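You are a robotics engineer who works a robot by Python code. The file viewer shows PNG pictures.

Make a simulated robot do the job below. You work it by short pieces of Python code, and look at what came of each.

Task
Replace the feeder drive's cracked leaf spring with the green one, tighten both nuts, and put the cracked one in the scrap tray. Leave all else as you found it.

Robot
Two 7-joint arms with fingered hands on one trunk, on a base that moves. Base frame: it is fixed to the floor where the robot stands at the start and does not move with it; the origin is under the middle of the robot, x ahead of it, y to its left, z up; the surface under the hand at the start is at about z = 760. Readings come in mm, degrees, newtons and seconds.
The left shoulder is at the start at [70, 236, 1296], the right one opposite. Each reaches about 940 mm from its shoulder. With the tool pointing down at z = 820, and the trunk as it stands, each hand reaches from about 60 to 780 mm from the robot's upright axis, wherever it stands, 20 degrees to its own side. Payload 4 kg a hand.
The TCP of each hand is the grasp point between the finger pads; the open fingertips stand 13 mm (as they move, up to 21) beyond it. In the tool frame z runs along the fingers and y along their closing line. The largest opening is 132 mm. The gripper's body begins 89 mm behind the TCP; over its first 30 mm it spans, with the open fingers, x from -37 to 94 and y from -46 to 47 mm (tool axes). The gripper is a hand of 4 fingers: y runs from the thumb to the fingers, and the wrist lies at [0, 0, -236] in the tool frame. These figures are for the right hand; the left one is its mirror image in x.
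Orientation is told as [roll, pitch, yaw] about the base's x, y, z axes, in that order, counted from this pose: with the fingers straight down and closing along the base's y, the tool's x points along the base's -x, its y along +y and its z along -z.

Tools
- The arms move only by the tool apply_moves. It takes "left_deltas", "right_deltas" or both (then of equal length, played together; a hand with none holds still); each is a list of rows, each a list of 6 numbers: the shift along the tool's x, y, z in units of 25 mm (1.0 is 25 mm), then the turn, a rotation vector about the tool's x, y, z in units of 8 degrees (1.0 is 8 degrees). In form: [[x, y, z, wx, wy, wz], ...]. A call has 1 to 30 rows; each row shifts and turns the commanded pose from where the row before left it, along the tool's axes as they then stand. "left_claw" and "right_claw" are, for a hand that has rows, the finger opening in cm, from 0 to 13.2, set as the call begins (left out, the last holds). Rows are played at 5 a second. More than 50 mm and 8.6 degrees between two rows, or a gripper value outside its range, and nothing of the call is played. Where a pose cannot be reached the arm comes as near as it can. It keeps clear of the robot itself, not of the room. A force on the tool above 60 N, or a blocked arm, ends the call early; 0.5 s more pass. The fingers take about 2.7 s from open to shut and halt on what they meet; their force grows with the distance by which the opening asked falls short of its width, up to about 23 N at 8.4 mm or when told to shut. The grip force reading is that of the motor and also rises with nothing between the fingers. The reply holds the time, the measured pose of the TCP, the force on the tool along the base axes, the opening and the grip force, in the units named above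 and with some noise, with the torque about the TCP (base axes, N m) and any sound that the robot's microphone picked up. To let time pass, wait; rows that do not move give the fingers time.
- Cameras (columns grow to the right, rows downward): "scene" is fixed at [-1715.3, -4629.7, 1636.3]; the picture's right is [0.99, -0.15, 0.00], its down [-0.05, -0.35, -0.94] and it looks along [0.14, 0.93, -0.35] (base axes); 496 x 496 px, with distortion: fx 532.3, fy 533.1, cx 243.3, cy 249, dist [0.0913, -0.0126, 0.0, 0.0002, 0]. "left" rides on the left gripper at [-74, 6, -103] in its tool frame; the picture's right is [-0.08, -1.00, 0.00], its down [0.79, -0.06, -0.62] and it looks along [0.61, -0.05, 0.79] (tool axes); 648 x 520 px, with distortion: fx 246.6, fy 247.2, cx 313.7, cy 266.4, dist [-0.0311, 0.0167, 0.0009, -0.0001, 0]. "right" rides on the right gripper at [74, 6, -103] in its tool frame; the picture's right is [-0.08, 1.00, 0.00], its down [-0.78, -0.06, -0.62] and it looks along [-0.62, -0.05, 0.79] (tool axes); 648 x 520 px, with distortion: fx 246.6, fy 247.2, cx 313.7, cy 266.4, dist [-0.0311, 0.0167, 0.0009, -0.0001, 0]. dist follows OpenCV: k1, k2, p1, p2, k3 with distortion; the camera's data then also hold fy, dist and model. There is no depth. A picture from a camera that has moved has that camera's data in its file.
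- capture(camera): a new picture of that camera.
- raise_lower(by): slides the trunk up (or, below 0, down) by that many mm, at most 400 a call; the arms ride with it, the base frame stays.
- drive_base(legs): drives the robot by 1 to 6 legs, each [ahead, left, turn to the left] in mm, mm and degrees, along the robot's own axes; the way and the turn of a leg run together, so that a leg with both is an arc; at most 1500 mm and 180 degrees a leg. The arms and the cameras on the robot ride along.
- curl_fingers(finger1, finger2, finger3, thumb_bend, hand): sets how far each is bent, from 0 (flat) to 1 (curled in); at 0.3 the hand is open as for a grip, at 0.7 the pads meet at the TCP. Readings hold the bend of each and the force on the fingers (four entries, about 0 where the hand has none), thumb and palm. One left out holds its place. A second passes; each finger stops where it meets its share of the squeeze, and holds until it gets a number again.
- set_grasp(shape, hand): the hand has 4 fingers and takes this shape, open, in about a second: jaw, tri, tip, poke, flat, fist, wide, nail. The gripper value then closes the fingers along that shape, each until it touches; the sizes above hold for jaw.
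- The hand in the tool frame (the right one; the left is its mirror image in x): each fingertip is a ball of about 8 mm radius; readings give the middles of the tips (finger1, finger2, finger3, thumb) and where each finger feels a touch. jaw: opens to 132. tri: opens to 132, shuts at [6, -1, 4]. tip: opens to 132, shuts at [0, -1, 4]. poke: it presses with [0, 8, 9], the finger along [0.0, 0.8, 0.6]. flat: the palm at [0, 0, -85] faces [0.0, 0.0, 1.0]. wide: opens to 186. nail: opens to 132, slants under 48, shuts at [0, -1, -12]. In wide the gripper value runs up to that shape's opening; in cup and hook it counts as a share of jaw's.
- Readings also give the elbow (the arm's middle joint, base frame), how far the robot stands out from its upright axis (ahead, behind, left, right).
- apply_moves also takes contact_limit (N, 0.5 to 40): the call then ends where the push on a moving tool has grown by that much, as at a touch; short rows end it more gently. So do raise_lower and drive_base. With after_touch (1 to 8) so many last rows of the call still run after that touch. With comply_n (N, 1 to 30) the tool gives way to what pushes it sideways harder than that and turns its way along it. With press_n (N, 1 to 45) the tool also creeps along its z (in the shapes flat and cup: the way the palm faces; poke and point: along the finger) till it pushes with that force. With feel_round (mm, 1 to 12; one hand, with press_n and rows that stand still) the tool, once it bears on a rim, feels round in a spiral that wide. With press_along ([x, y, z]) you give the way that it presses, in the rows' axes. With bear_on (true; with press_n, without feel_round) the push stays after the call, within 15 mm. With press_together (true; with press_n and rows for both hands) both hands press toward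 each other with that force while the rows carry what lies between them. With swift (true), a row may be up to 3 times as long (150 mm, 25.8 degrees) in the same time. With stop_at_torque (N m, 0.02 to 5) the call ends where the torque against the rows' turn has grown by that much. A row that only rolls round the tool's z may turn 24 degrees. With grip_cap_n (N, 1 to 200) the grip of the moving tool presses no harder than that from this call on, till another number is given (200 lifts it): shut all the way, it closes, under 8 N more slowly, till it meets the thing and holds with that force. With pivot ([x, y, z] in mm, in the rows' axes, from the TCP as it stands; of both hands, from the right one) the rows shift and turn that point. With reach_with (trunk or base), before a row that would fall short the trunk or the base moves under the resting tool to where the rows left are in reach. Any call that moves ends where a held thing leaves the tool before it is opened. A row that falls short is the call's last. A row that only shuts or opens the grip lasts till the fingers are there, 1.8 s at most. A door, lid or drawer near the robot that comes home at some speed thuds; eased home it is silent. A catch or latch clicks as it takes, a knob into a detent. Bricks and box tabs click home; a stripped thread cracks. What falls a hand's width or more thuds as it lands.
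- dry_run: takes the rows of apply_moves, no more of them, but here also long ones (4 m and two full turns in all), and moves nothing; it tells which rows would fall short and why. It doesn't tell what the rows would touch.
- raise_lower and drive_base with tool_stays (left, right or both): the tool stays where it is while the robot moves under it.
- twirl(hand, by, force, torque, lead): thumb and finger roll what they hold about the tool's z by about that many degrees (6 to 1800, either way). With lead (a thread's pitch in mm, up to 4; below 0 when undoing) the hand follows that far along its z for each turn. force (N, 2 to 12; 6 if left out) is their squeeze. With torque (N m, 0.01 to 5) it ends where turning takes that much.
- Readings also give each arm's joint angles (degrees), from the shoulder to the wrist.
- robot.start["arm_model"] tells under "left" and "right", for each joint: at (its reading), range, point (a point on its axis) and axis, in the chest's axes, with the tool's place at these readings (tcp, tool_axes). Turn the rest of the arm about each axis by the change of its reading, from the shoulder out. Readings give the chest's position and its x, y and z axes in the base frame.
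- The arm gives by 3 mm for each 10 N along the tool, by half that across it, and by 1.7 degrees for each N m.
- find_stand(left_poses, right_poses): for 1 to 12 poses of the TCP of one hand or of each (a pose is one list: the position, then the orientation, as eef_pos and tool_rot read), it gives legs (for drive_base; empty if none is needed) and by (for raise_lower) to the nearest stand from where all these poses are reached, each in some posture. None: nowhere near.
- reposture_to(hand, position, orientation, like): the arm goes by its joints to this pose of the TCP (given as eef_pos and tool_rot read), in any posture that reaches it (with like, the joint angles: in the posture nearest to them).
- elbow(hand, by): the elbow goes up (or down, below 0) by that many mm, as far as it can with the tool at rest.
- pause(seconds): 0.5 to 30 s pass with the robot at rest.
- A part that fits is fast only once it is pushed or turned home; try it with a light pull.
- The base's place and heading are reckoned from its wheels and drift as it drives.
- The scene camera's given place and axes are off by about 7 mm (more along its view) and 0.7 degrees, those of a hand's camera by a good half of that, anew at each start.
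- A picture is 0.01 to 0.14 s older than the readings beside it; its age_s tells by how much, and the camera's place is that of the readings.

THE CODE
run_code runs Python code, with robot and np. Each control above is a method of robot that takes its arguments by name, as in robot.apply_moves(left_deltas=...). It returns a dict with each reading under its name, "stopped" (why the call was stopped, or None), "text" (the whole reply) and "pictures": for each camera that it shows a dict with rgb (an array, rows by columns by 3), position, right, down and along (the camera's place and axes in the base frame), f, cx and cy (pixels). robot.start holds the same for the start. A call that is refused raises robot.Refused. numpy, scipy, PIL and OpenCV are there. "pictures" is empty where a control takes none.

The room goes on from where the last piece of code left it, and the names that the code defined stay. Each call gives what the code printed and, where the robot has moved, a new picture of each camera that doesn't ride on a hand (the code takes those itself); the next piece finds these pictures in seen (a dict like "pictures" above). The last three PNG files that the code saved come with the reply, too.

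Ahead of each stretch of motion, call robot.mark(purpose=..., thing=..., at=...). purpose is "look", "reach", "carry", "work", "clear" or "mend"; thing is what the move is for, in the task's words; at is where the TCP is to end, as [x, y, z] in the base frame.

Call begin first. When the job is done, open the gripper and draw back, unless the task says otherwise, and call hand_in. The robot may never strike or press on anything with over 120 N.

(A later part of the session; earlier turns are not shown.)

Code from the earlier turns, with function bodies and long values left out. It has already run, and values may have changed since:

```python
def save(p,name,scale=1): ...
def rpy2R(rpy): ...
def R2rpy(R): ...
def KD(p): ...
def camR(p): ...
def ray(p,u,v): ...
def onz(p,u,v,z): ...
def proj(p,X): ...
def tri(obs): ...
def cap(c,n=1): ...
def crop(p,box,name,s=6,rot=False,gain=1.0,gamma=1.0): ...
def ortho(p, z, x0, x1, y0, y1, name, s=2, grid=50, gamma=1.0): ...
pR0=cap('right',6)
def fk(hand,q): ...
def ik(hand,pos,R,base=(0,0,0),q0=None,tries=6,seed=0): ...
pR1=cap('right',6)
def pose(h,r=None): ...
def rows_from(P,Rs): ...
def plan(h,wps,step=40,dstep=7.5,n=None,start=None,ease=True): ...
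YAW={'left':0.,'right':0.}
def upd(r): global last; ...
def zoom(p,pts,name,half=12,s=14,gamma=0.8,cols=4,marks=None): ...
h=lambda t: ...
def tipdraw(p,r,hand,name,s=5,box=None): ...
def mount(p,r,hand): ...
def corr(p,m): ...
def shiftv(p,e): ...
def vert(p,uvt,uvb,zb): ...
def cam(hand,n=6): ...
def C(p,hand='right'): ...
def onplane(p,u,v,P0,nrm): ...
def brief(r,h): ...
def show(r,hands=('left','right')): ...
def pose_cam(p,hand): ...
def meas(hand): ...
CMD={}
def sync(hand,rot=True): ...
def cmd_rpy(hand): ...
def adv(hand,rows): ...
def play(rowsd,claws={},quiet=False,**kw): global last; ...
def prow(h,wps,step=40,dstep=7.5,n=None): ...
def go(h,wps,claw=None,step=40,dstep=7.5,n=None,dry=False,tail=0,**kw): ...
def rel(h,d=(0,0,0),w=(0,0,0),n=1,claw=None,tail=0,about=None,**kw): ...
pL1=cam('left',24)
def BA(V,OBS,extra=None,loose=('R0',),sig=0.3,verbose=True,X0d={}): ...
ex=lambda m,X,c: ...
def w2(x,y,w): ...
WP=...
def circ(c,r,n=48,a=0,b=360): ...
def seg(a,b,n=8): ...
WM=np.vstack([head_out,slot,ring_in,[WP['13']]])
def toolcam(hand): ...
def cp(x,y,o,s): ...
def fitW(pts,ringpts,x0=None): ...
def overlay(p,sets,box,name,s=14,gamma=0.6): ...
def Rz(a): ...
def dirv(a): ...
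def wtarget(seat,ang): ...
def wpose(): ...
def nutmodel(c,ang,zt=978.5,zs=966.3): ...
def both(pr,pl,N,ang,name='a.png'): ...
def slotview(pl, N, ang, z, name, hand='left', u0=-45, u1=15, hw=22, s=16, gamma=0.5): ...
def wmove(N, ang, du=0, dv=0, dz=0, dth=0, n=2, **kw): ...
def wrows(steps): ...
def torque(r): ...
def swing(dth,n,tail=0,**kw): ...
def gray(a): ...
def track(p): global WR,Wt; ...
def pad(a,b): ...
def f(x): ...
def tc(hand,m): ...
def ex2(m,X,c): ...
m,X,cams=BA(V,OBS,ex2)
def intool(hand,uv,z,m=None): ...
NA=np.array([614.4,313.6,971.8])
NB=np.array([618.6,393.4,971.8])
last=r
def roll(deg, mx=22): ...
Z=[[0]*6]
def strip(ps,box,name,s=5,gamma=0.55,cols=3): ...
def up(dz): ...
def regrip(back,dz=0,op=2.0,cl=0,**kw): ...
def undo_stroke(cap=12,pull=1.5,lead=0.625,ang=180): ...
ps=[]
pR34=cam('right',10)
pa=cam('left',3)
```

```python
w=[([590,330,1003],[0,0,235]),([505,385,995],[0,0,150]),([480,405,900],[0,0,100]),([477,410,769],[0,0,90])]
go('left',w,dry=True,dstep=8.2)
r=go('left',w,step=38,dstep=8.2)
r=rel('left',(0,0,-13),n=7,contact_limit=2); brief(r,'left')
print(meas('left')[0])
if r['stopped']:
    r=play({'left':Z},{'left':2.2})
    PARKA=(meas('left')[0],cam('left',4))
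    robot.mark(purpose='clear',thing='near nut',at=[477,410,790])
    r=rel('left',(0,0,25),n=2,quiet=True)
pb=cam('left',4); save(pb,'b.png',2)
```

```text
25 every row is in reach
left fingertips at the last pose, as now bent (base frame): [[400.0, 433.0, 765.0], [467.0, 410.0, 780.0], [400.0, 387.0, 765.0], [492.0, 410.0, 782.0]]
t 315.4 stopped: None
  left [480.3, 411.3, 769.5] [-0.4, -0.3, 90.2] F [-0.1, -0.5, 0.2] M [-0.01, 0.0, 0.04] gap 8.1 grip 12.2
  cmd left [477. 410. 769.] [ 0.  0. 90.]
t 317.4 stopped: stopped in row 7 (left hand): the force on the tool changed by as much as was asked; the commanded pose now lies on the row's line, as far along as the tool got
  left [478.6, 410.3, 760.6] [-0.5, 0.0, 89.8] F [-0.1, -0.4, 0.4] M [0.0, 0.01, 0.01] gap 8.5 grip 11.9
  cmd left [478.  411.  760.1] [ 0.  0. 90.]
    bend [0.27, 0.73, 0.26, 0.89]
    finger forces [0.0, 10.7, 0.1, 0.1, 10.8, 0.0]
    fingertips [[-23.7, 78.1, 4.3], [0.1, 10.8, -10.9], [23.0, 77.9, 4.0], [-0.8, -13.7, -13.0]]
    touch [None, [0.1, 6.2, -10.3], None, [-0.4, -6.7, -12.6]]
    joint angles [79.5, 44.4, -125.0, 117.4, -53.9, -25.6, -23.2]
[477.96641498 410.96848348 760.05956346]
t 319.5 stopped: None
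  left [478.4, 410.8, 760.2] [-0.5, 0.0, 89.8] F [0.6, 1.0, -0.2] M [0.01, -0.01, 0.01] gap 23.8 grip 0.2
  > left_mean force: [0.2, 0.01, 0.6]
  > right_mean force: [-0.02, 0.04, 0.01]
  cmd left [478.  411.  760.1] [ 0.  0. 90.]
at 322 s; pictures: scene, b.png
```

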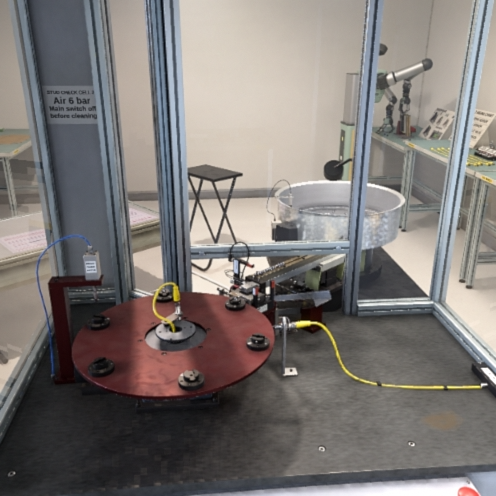

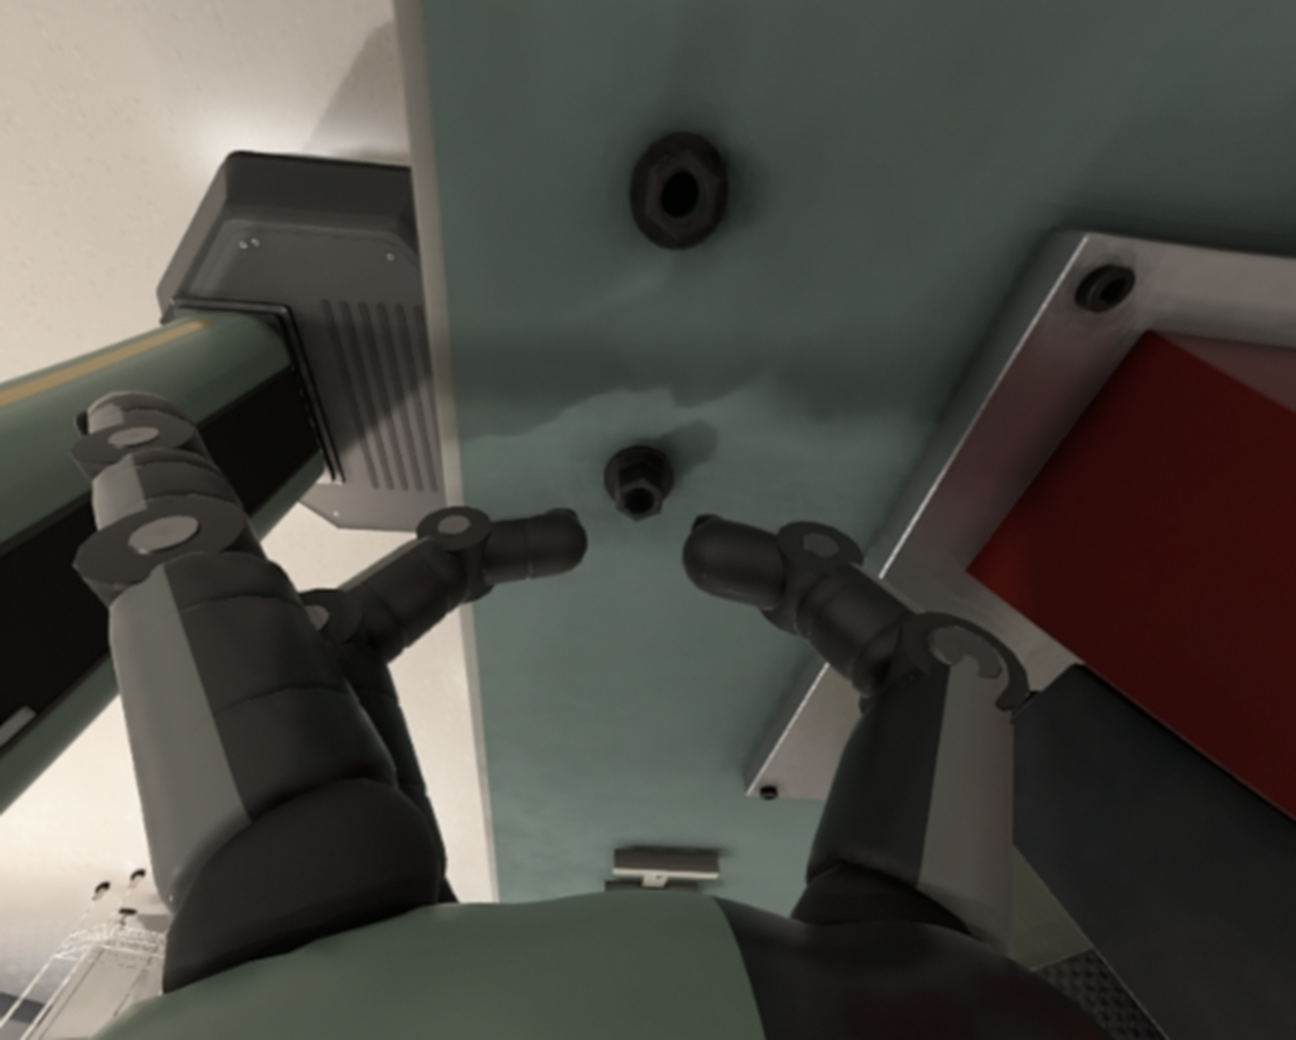

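```python
print(tri([(C(pL1,'left'),*h((1148,443))),(C(pR1),*h((1129,443)))]), tri([(C(pL1,'left'),*h((1148,443))),(C(pR0),*h((1238,530)))]))
for z in [760,790,800]:
    print(z,[onz(C(pL1,'left'),*h(t),z).round() for t in [(925,383),(1150,443),(1040,567),(843,520)]])
SC=np.array([616.5,353.5,963.2])
robot.mark(purpose='reach',thing='cracked spring',at=[616.5,353.5,960])
w=[([488,400,900],[0,0,89]),([530,375,990],[0,0,88]),([600,356,1003],[0,0,87]),([616.5,353.5,988],[0,0,87])]
r=go('left',w,step=38,claw=5.8,tail=1); brief(r,'left')
pL11=cam('left',6); rL11=last; save(pL11,'a.png',2)
```

```text
(array([741.62430618, 775.87106487, 779.54441395]), [array([0.1, 0.1]), array([-0. , -0.1])]) (array([731.88376349, 746.2234351 , 802.78713145]), [array([-0.8,  0. ]), array([ 0.5, -0. ])])
760 [array([716., 590., 760.]), array([750., 801., 760.]), array([889., 793., 760.]), array([849., 573., 760.])]
790 [array([707., 571., 790.]), array([737., 764., 790.]), array([865., 757., 790.]), array([829., 555., 790.])]
800 [array([703., 564., 800.]), array([733., 752., 800.]), array([857., 745., 800.]), array([822., 549., 800.])]
t 324.4 stopped: None
  left [616.2, 354.0, 985.7] [-0.2, 0.3, 87.0] F [0.1, -0.8, 0.4] M [-0.02, 0.01, 0.01] gap 57.8 grip 0.1
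  cmd left [616.5 353.5 988. ] [ 0.  0. 87.]
    bend [0.0, 0.54, 0.03, 0.42]
    finger forces [0.0, 0.1, 0.0, 0.0, 0.0, 0.0]
    fingertips [[-22.8, 102.6, -11.8], [0.2, 36.3, -4.1], [23.2, 100.6, -10.4], [0.3, -38.4, -5.4]]
    joint angles [111.3, 33.8, -117.6, 111.9, -69.1, 10.4, -17.3]
at 325 s; pictures: scene, a.png
```

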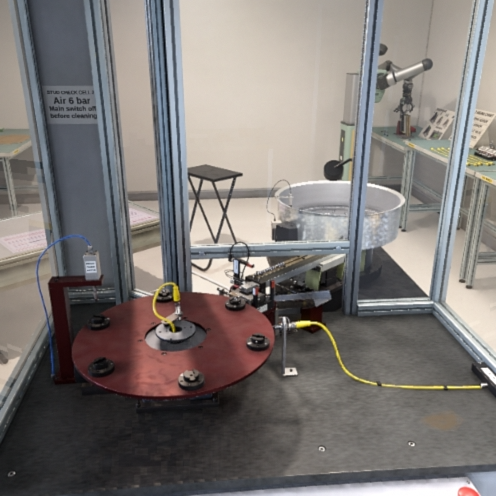

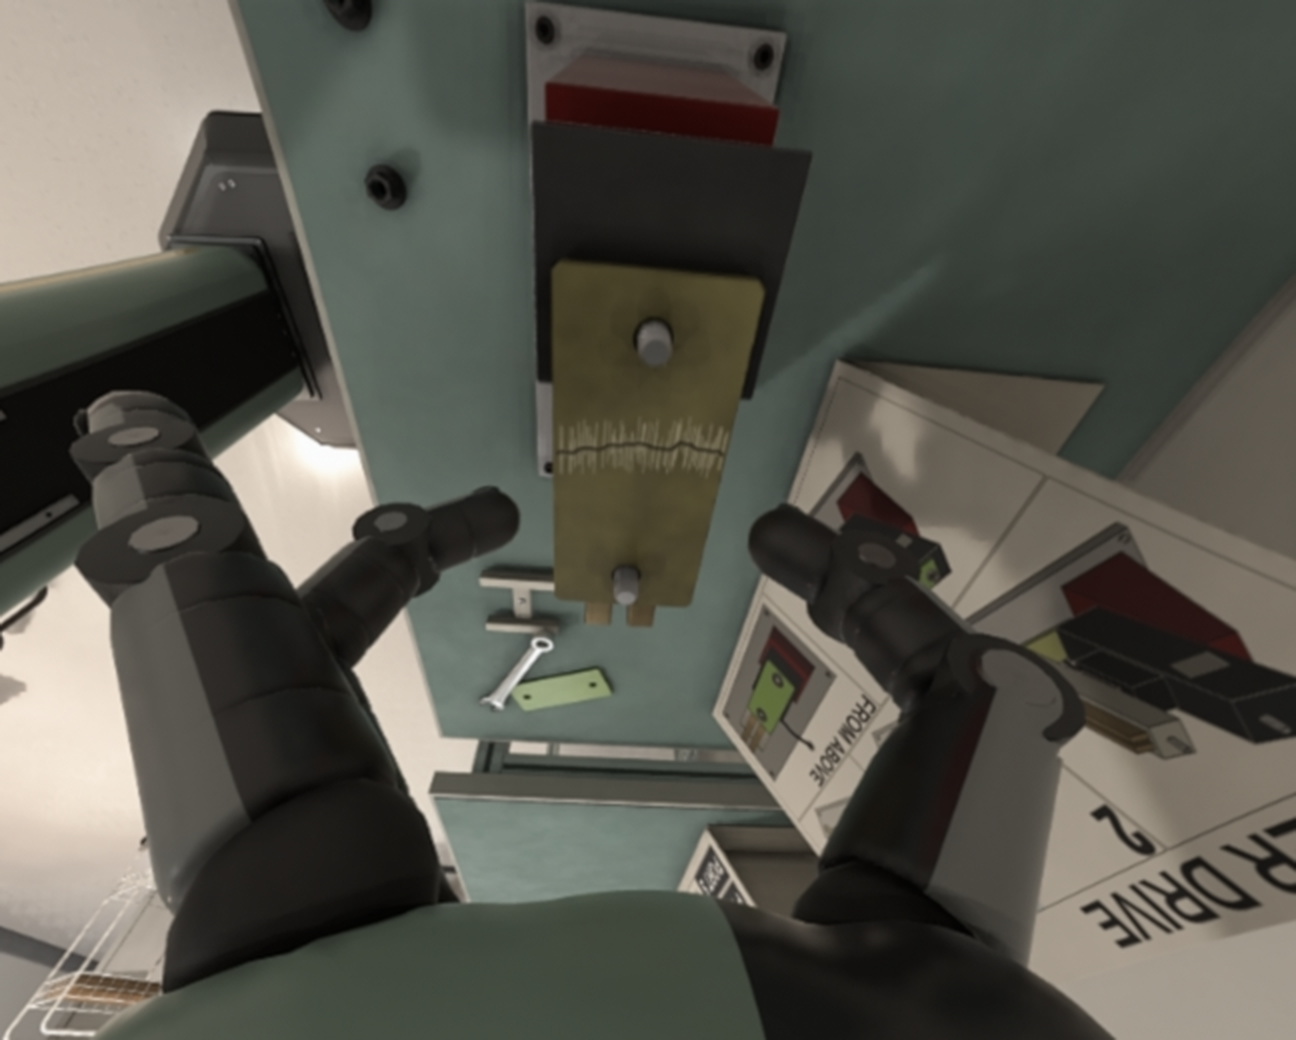

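```python
Pm=meas('left')[0]; print(Pm)
qs=[intool('left',h(t),Pm[2]-975.5) for t in [(654,349),(626,595)]]; print(qs,np.linalg.norm(qs[0]-qs[1]))
ed=[intool('left',h(t),Pm[2]-965.3) for t in [(552,300),(555,560),(757,310),(702,560)]]; print(np.round(ed,1))
mid=(qs[0]+qs[1])/2; ym=np.mean([e[1] for e in ed]); print(mid,ym)
d=CMD['left'][1]@np.array([mid[0],ym+0.2,0]); dz=951.3-Pm[2]; print(d,dz)
r=rel('left',d+[0,0,-15],n=2,quiet=True)
r=rel('left',(0,0,dz+15),n=4,contact_limit=3)
if not r['stopped']:
    r=play({'left':Z*2},{'left':0},grip_cap_n=14); brief(r,'left')
pb=cam('left',4); save(pb,'b.png',2)
```

```text
[615.67262306 354.28886084 986.58475378]
[array([-40.01819492,  -0.78652903,  11.08475378]), array([38.41672135, -0.69991391, 11.08475378])] 78.43496410141906
[[-46.1  23.5  21.3]
 [ 34.4  23.4  21.3]
 [-48.  -24.7  21.3]
 [ 30.2 -25.3  21.3]]
[-0.80073678 -0.74322147 11.08475378] -0.7979852166686179
[6.39073024e-01 7.68343275e-01 3.38545121e-17] -35.284753784187615
t 329.6 stopped: None
  left [617.2, 353.0, 951.3] [-0.2, 0.3, 87.0] F [1.2, -0.3, 0.3] M [-0.01, 0.0, 0.0] gap 57.8 grip 0.1
  cmd left [617.1 354.3 952.7] [ 0.  0. 87.]
t 331.2 stopped: None
  left [617.4, 353.3, 951.2] [-0.3, 0.3, 87.0] F [0.6, 0.0, -1.5] M [-0.02, 0.04, 0.03] gap 45.9 grip 14.2
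  > left_mean force: [-0.1, 0.16, 0.24]
  > right_mean force: [-0.02, -0.07, 0.04]
  cmd left [617.1 354.3 952.7] [ 0.  0. 87.]
    bend [0.15, 0.61, 0.15, 0.42]
    finger forces [0.1, 12.8, 0.0, 0.0, 12.8, 0.0]
    fingertips [[-23.0, 89.5, -2.0], [1.0, 29.1, -11.1], [22.9, 88.7, -2.2], [-0.1, -33.2, -10.7]]
    touch [None, [0.6, 23.8, -11.1], None, [0.1, -25.2, -10.9]]
    joint angles [107.2, 33.1, -119.0, 110.5, -66.7, 6.4, -17.9]
at 332 s; pictures: scene, b.png
```

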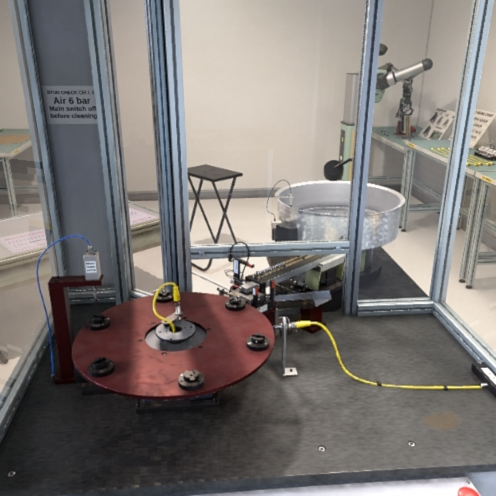

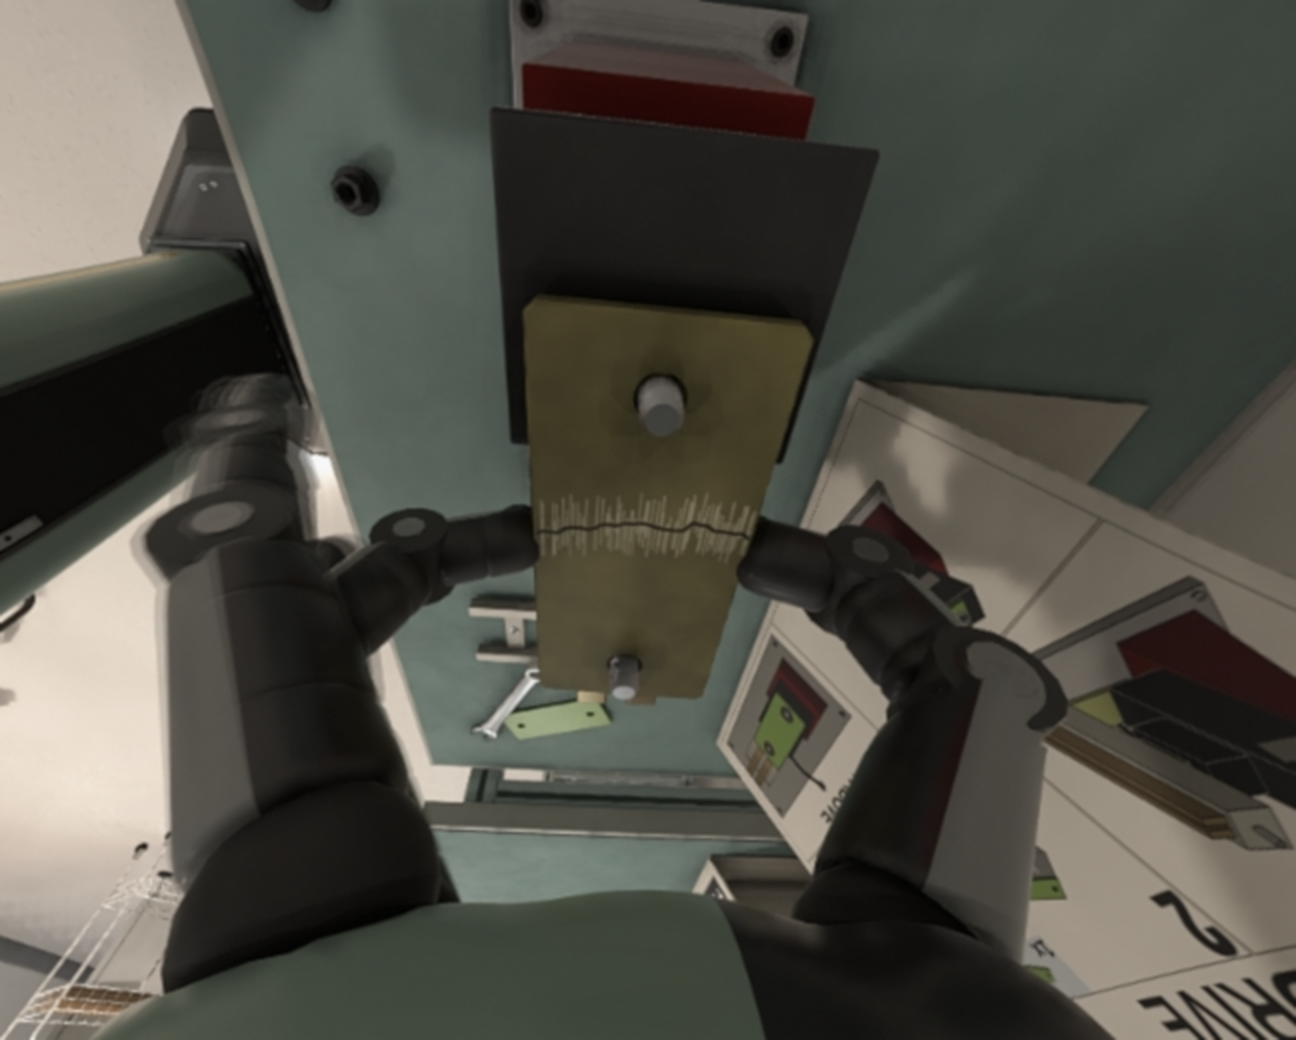

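```python
robot.mark(purpose='carry',thing='cracked spring',at=[778,650,785])
r=rel('left',(0,0,17),n=6,contact_limit=5); brief(r,'left')
pa=cam('left',2); save(pa,'a.png',2)
w=[([635,385,992],[0,0,87]),([720,560,965],[0,0,85]),([772,648,860],[0,0,83])]
go('left',w,dry=True); go('left',w+[([776,650,785],[0,0,83])],dry=True)
```

```text
t 333.7 stopped: None
  left [616.0, 353.7, 968.3] [-0.2, 0.3, 87.0] F [0.2, -0.2, -1.0] M [0.0, 0.04, -0.03] gap 45.7 grip 14.3
  cmd left [617.1 354.3 969.7] [ 0.  0. 87.]
    bend [0.27, 0.61, 0.27, 0.42]
    finger forces [0.0, 11.7, 0.0, 0.0, 11.6, 0.0]
    fingertips [[-21.9, 77.6, 4.2], [1.0, 29.1, -11.1], [23.0, 78.4, 3.4], [0.6, -33.4, -12.0]]
    touch [None, [0.3, 23.4, -11.3], None, [-0.5, -26.6, -11.2]]
    joint angles [108.8, 33.6, -117.9, 111.3, -68.2, 8.1, -17.5]
11 every row is in reach
left fingertips at the last pose, as now bent (base frame): [[697.0, 680.0, 856.0], [742.0, 651.0, 871.0], [693.0, 634.0, 856.0], [804.0, 643.0, 872.0]]
13 every row is in reach
left fingertips at the last pose, as now bent (base frame): [[701.0, 682.0, 781.0], [746.0, 653.0, 796.0], [697.0, 636.0, 781.0], [808.0, 645.0, 797.0]]
at 335 s; pictures: scene, a.png
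```

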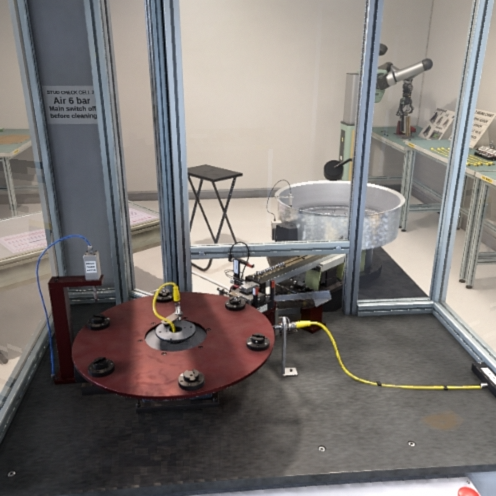

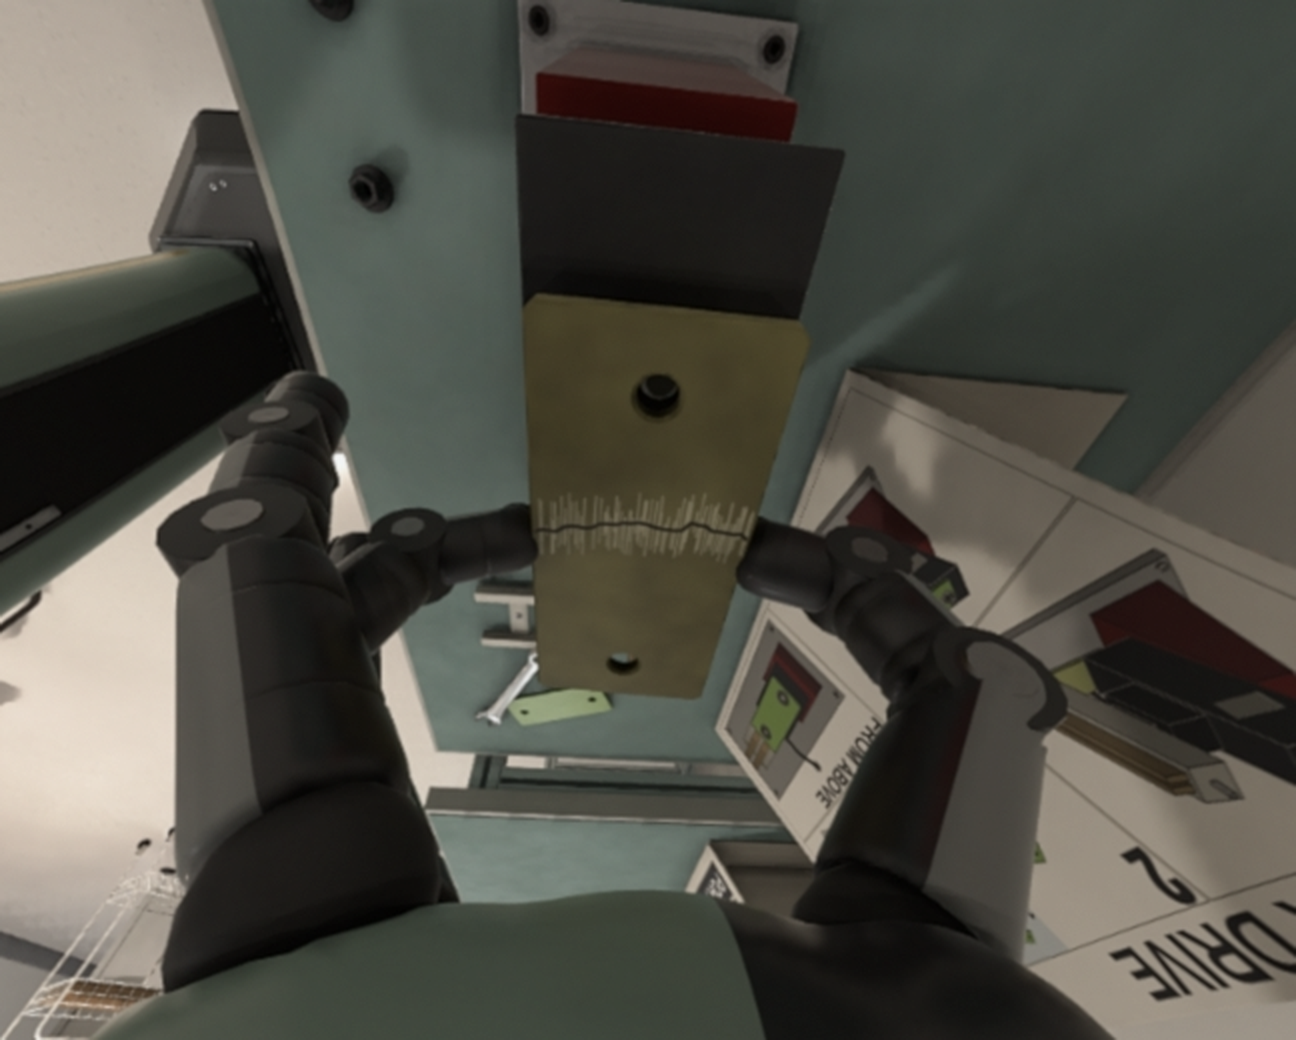

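```python
import inspect
print(CMD['left'][0],cmd_rpy('left'),CMD['right'][0],cmd_rpy('right'))
pl=cam('left'); save(pl,'l.png',2)
pr=cam('right'); save(pr,'r.png',2)
print(last.keys())
```

```text
[617.13907302 354.26834327 969.71524622] [ 0.  0. 87.] [ 470.   80. 1010.] [ 3.18055468e-15 -1.27222187e-14  4.80000000e+01]
dict_keys(['stopped', 'text', 'time_s', 'left_eef_pos', 'left_tool_rot', 'left_contact_force', 'left_moment', 'left_finger_gap', 'left_grip_force', 'left_shape', 'left_bend', 'left_finger forces', 'left_fingertips', 'left_touch', 'left_joint angles', 'left_elbow', 'right_eef_pos', 'right_tool_rot', 'right_contact_force', 'right_moment', 'right_finger_gap', 'right_grip_force', 'right_shape', 'right_bend', 'right_finger forces', 'right_fingertips', 'right_joint angles', 'right_elbow', "left joints allow a turn about the tool's z of", 'trunk travel left (down, up)', 'robot x, y, heading', 'stands out', 'chest position', 'chest axes', 'pictures'])
at 339 s; pictures: l.png, r.png
```

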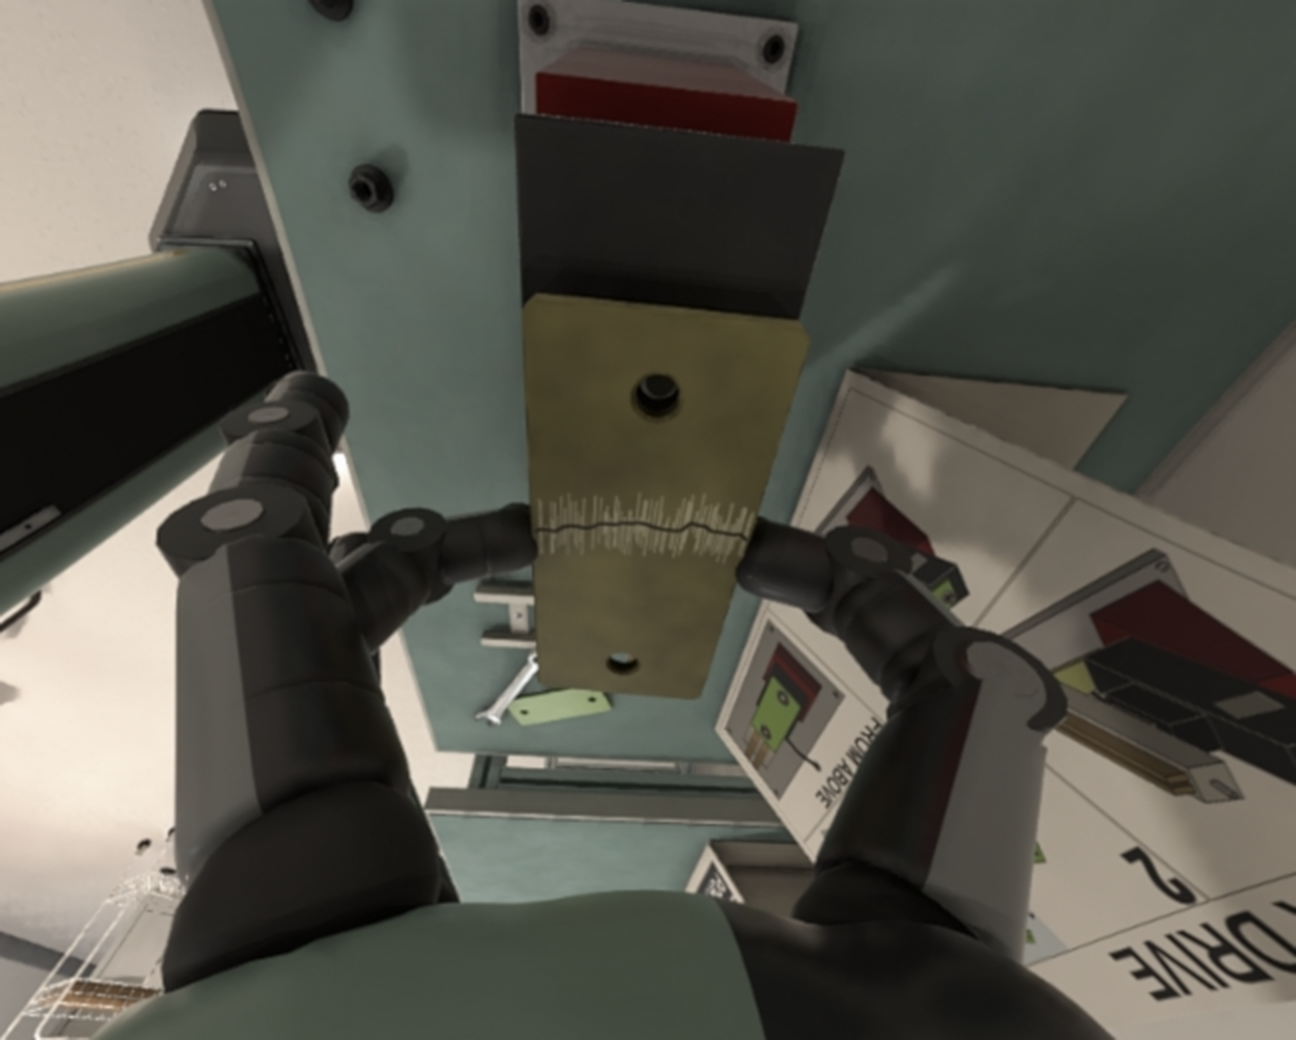

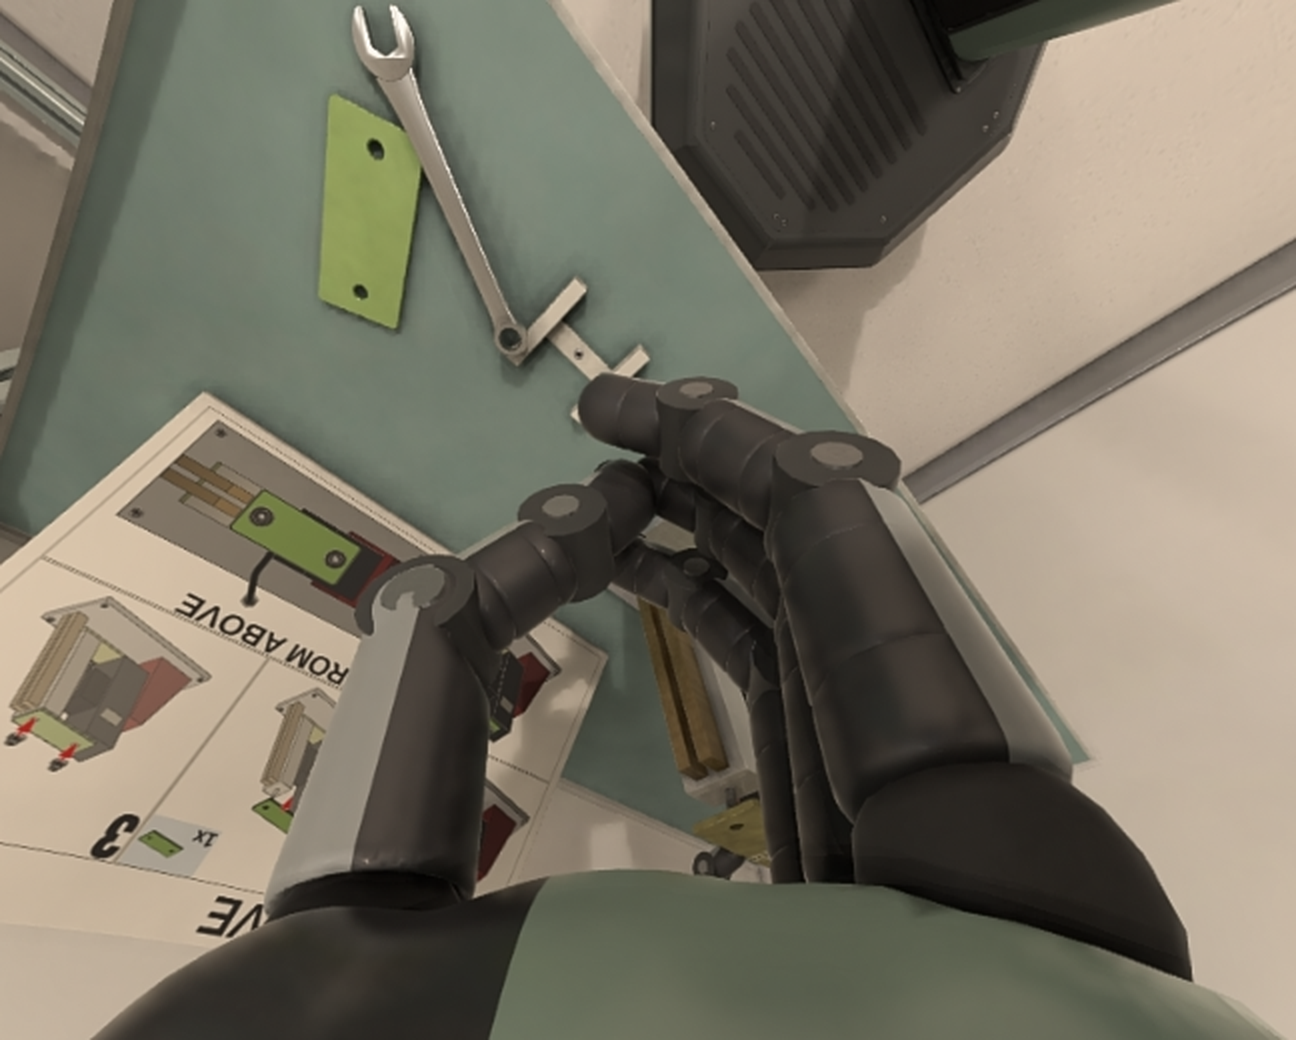

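```python
print(WP); print(WM if np.size(WM)<100 else np.shape(WM)); print(NA,NB)
```

```text
{'ring': array([-146.38303527,   38.05478925,    4.5       ]), '13': array([-31.38701569,   5.80303766,   2.        ]), 'ta': array([ 9.61149263, -7.40197335,  2.75      ]), 'tb': array([9.49020854, 6.67052785, 2.75      ]), 'ca': array([-4.27342135, -6.94462886,  2.75      ]), 'cb': array([-4.38448949,  6.51968189,  2.75      ]), 'th': array([-7.60977121, -0.17715004,  2.75      ]), 'hc': array([-1.5574285 , -0.27279381,  2.75      ])}
(103, 3)
[614.4 313.6 971.8] [618.6 393.4 971.8]
at 339 s; pictures: none, as the robot has not moved
```

```python
robot.mark(purpose='carry',thing='cracked leaf spring',at=[776,650,785])
r=go('left',w,step=30); brief(r,'left')
pl=cam('left'); save(pl,'l.png',2)
ortho(C(pl,'left'),790,640,920,520,800,'o.png',s=3,grid=20,gamma=0.7)
```

```text
t 342.9 stopped: None
  left [770.4, 647.8, 858.1] [-0.1, 0.0, 82.9] F [0.9, 0.2, 0.0] M [0.01, 0.0, 0.0] gap 41.5 grip 13.7
  cmd left [772. 648. 860.] [ 0.  0. 83.]
    bend [0.27, 0.61, 0.27, 0.42]
    finger forces [0.1, 11.6, 0.0, 0.0, 11.5, 0.0]
    fingertips [[-21.9, 77.6, 4.2], [-0.3, 30.1, -11.3], [23.5, 76.1, 4.4], [-0.3, -32.1, -12.3]]
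    touch [None, [-0.3, 24.0, -11.0], None, [-0.1, -25.9, -12.7]]
    joint angles [90.7, 34.7, -128.7, 45.1, -60.8, 26.3, -79.9]
at 344 s; pictures: scene, l.png, o.png
```

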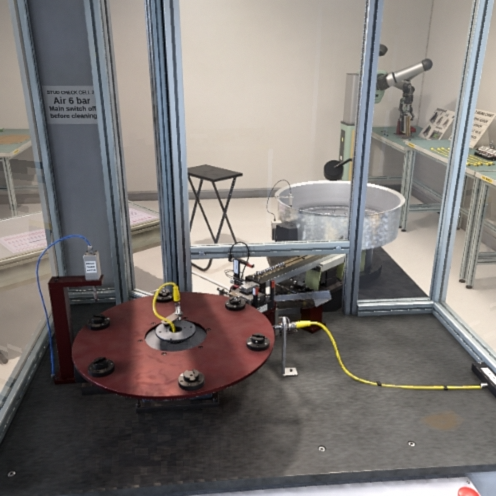

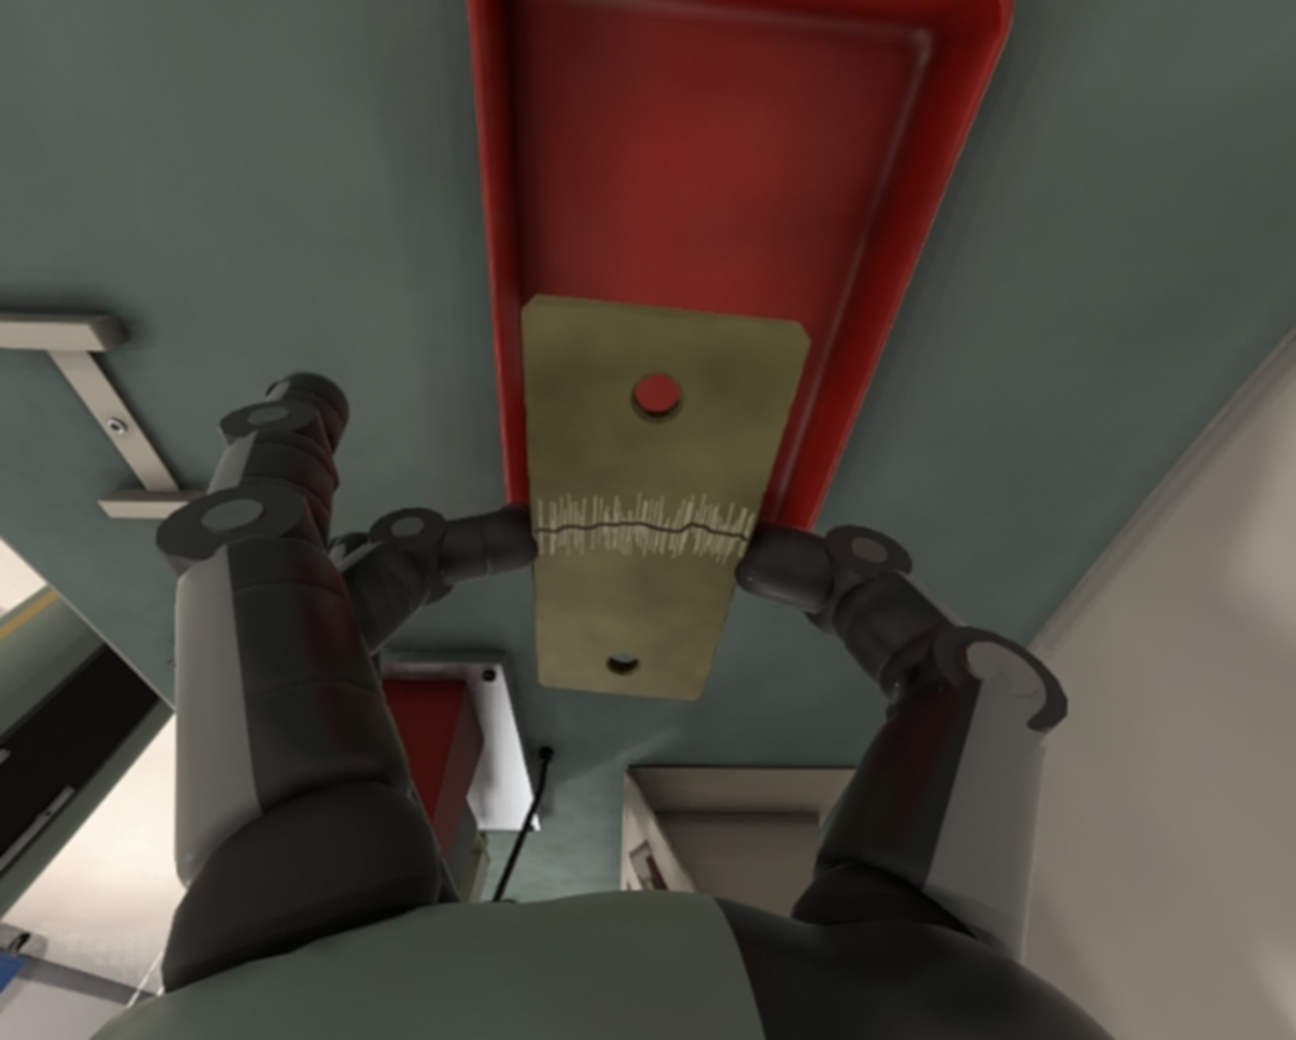

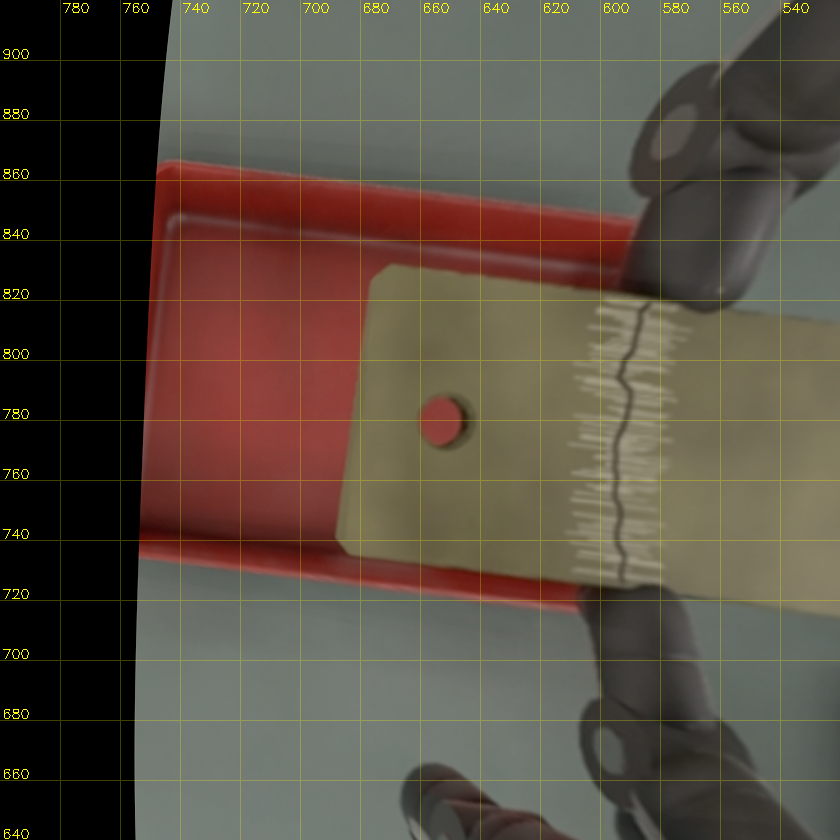

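```python
c=C(pl,'left')
f=onz(c,*h((925,38)),763); print('floor corner',f)
for z in [780,785,790,795,800,805]: print(z,onz(c,*h((1003,18)),z).round(1), onz(c,*h((470,0)),z).round(1), onz(c,*h((505,500)),z).round(1),onz(c,*h((812,528)),z).round(1))
print('floor edges',onz(c,*h((770,520)),763).round(1),onz(c,*h((512,5)),763).round(1),onz(c,*h((528,290)),763).round(1))
tcL=toolcam('left')
for nm,uv,x in [('f2 dist',(407,526),-9),('th dist',(868,549),-9),('th mid',(995,672),-11),('f1 dist',(268,414),-32),('f1 mid',(232,515),-33)]:
    print(nm,onplane(tcL,*h(uv),np.array([x,0,0.]),np.array([1.,0,0])).round(1))
```

```text
floor corner [858.55255567 745.77933152 763.        ]
780 [869.7 746.3 780. ] [733.  755.6 780. ] [712.4 602.5 780. ] [852.  581.3 780. ]
785 [867.  745.6 785. ] [734.1 754.7 785. ] [714.1 605.9 785. ] [849.7 585.3 785. ]
790 [864.3 745.  790. ] [735.2 753.8 790. ] [715.7 609.2 790. ] [847.5 589.2 790. ]
795 [861.7 744.4 795. ] [736.3 753.  795. ] [717.4 612.6 795. ] [845.3 593.1 795. ]
800 [859.  743.8 800. ] [737.3 752.1 800. ] [719.  615.9 800. ] [843.1 597.  800. ]
805 [856.3 743.1 805. ] [738.4 751.2 805. ] [720.7 619.2 805. ] [840.9 601.  805. ]
floor edges [837.3 573.9 763. ] [740.9 757.3 763. ] [733.3 684.1 763. ]
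f2 dist [ -9.   49.2 -19.9]
th dist [ -9.  -51.8 -17.1]
th mid [-11.  -60.1 -51.2]
f1 dist [-32.   70.7 -18.5]
f1 mid [-33.   57.2 -49.8]
at 344 s; pictures: none, as the robot has not moved
```

```python
wp=[([783,652,820],[0,-14,83]),([784,654,787],[0,-20,83])]
go('left',wp,step=12,dry=True)
r=go('left',wp,step=12,contact_limit=3); brief(r,'left')
pl=cam('left'); save(pl,'l.png',2)
```

```text
8 every row is in reach
left fingertips at the last pose, as now bent (base frame): [[709.0, 686.0, 791.0], [753.0, 653.0, 797.0], [705.0, 643.0, 775.0], [815.0, 645.0, 798.0]]
t 350.1 stopped: None
  left [783.9, 653.0, 786.9] [0.0, -20.1, 83.0] F [0.7, 0.1, 0.4] M [0.01, -0.01, 0.01] gap 41.5 grip 13.8
  cmd left [784. 654. 787.] [  0. -20.  83.]
    bend [0.27, 0.61, 0.27, 0.42]
    finger forces [0.0, 11.6, 0.0, 0.0, 11.5, 0.0]
    fingertips [[-21.9, 77.6, 4.2], [-0.3, 30.1, -11.3], [23.5, 76.1, 4.4], [-0.3, -32.1, -12.3]]
    touch [None, [0.2, 24.5, -11.2], None, [0.2, -26.8, -12.6]]
    joint angles [80.2, 24.4, -127.1, 37.7, -60.7, 5.4, -74.5]
at 351 s; pictures: scene, l.png
```

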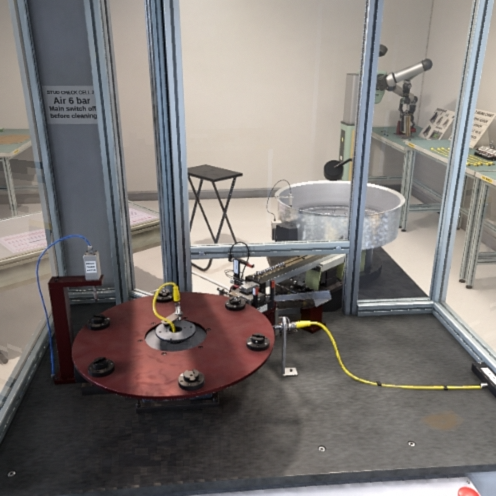

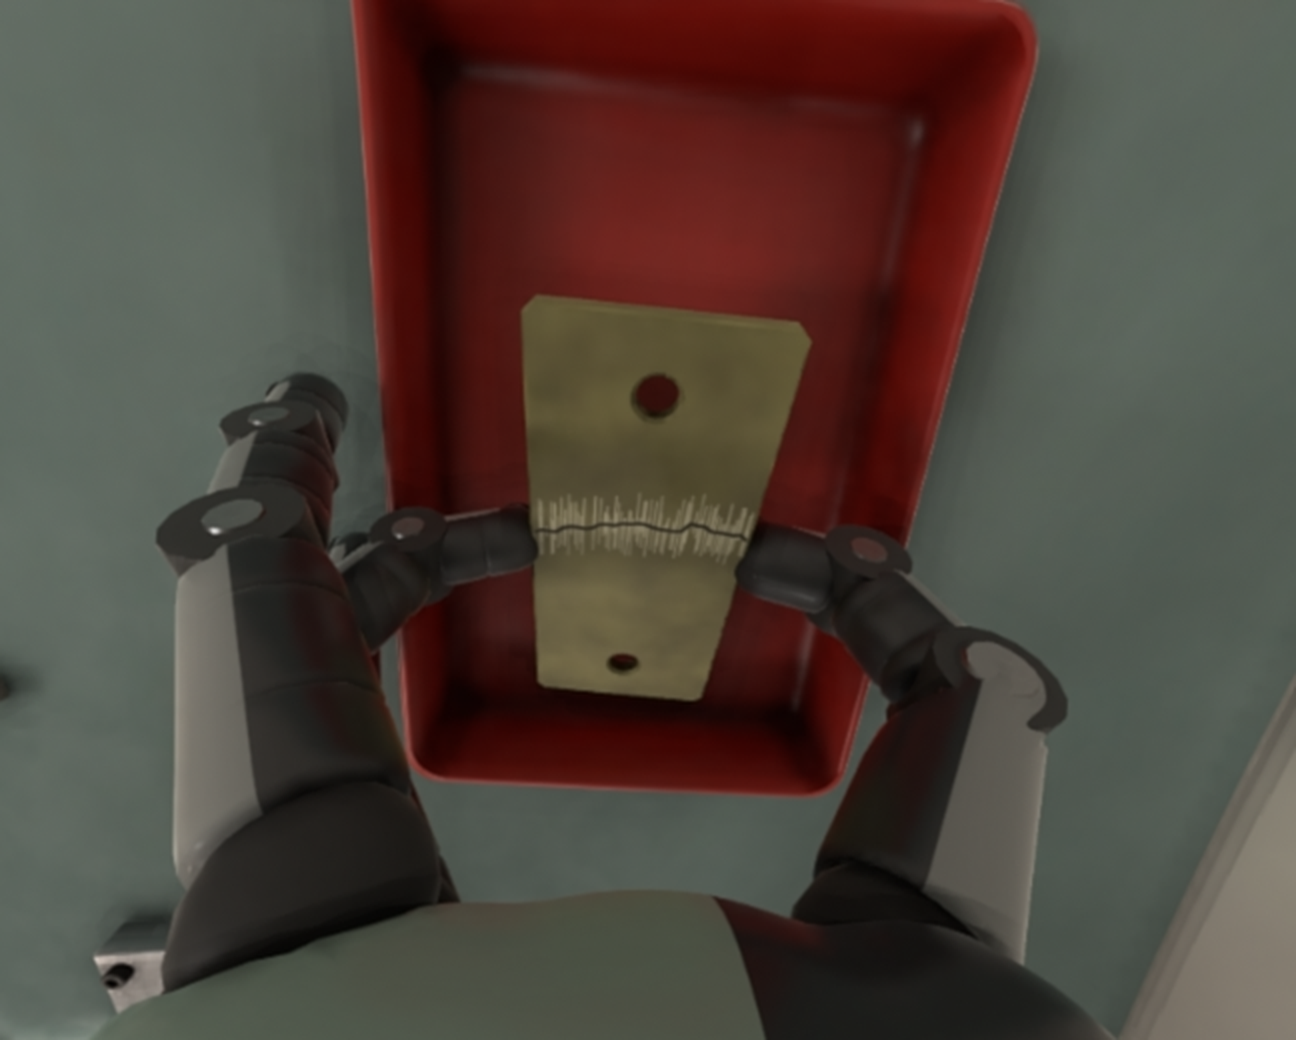

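```python
robot.mark(purpose='clear',thing='cracked leaf spring',at=[765,645,870])
r=play({'left':Z*2},{'left':5.6}); 
r=go('left',[([783,650,820],[0,-14,83]),([765,645,870],[0,0,84])],step=25)
pl=cam('left'); save(pl,'l.png',2)
pr=cam('right')
ortho(C(pr),765,430,640,-120,140,'o.png',s=4,grid=20,gamma=0.8)
```

```text
t 353.0 stopped: None
  left [783.4, 652.9, 787.4] [0.0, -20.1, 83.1] F [0.6, -0.7, -0.1] M [0.01, -0.03, 0.02] gap 56.2 grip 0.2
  > left_mean force: [0.04, -0.03, -0.29]
  > right_mean force: [0.02, -0.14, -0.06]
  cmd left [784. 654. 787.] [  0. -20.  83.]
t 354.8 stopped: None
  left [764.1, 644.8, 869.9] [-0.2, 0.0, 83.8] F [-0.4, -0.1, -0.7] M [0.0, 0.0, -0.02] gap 55.4 grip 0.1
  cmd left [765. 645. 870.] [-0. -0. 84.]
at 357 s; pictures: scene, l.png, o.png
```

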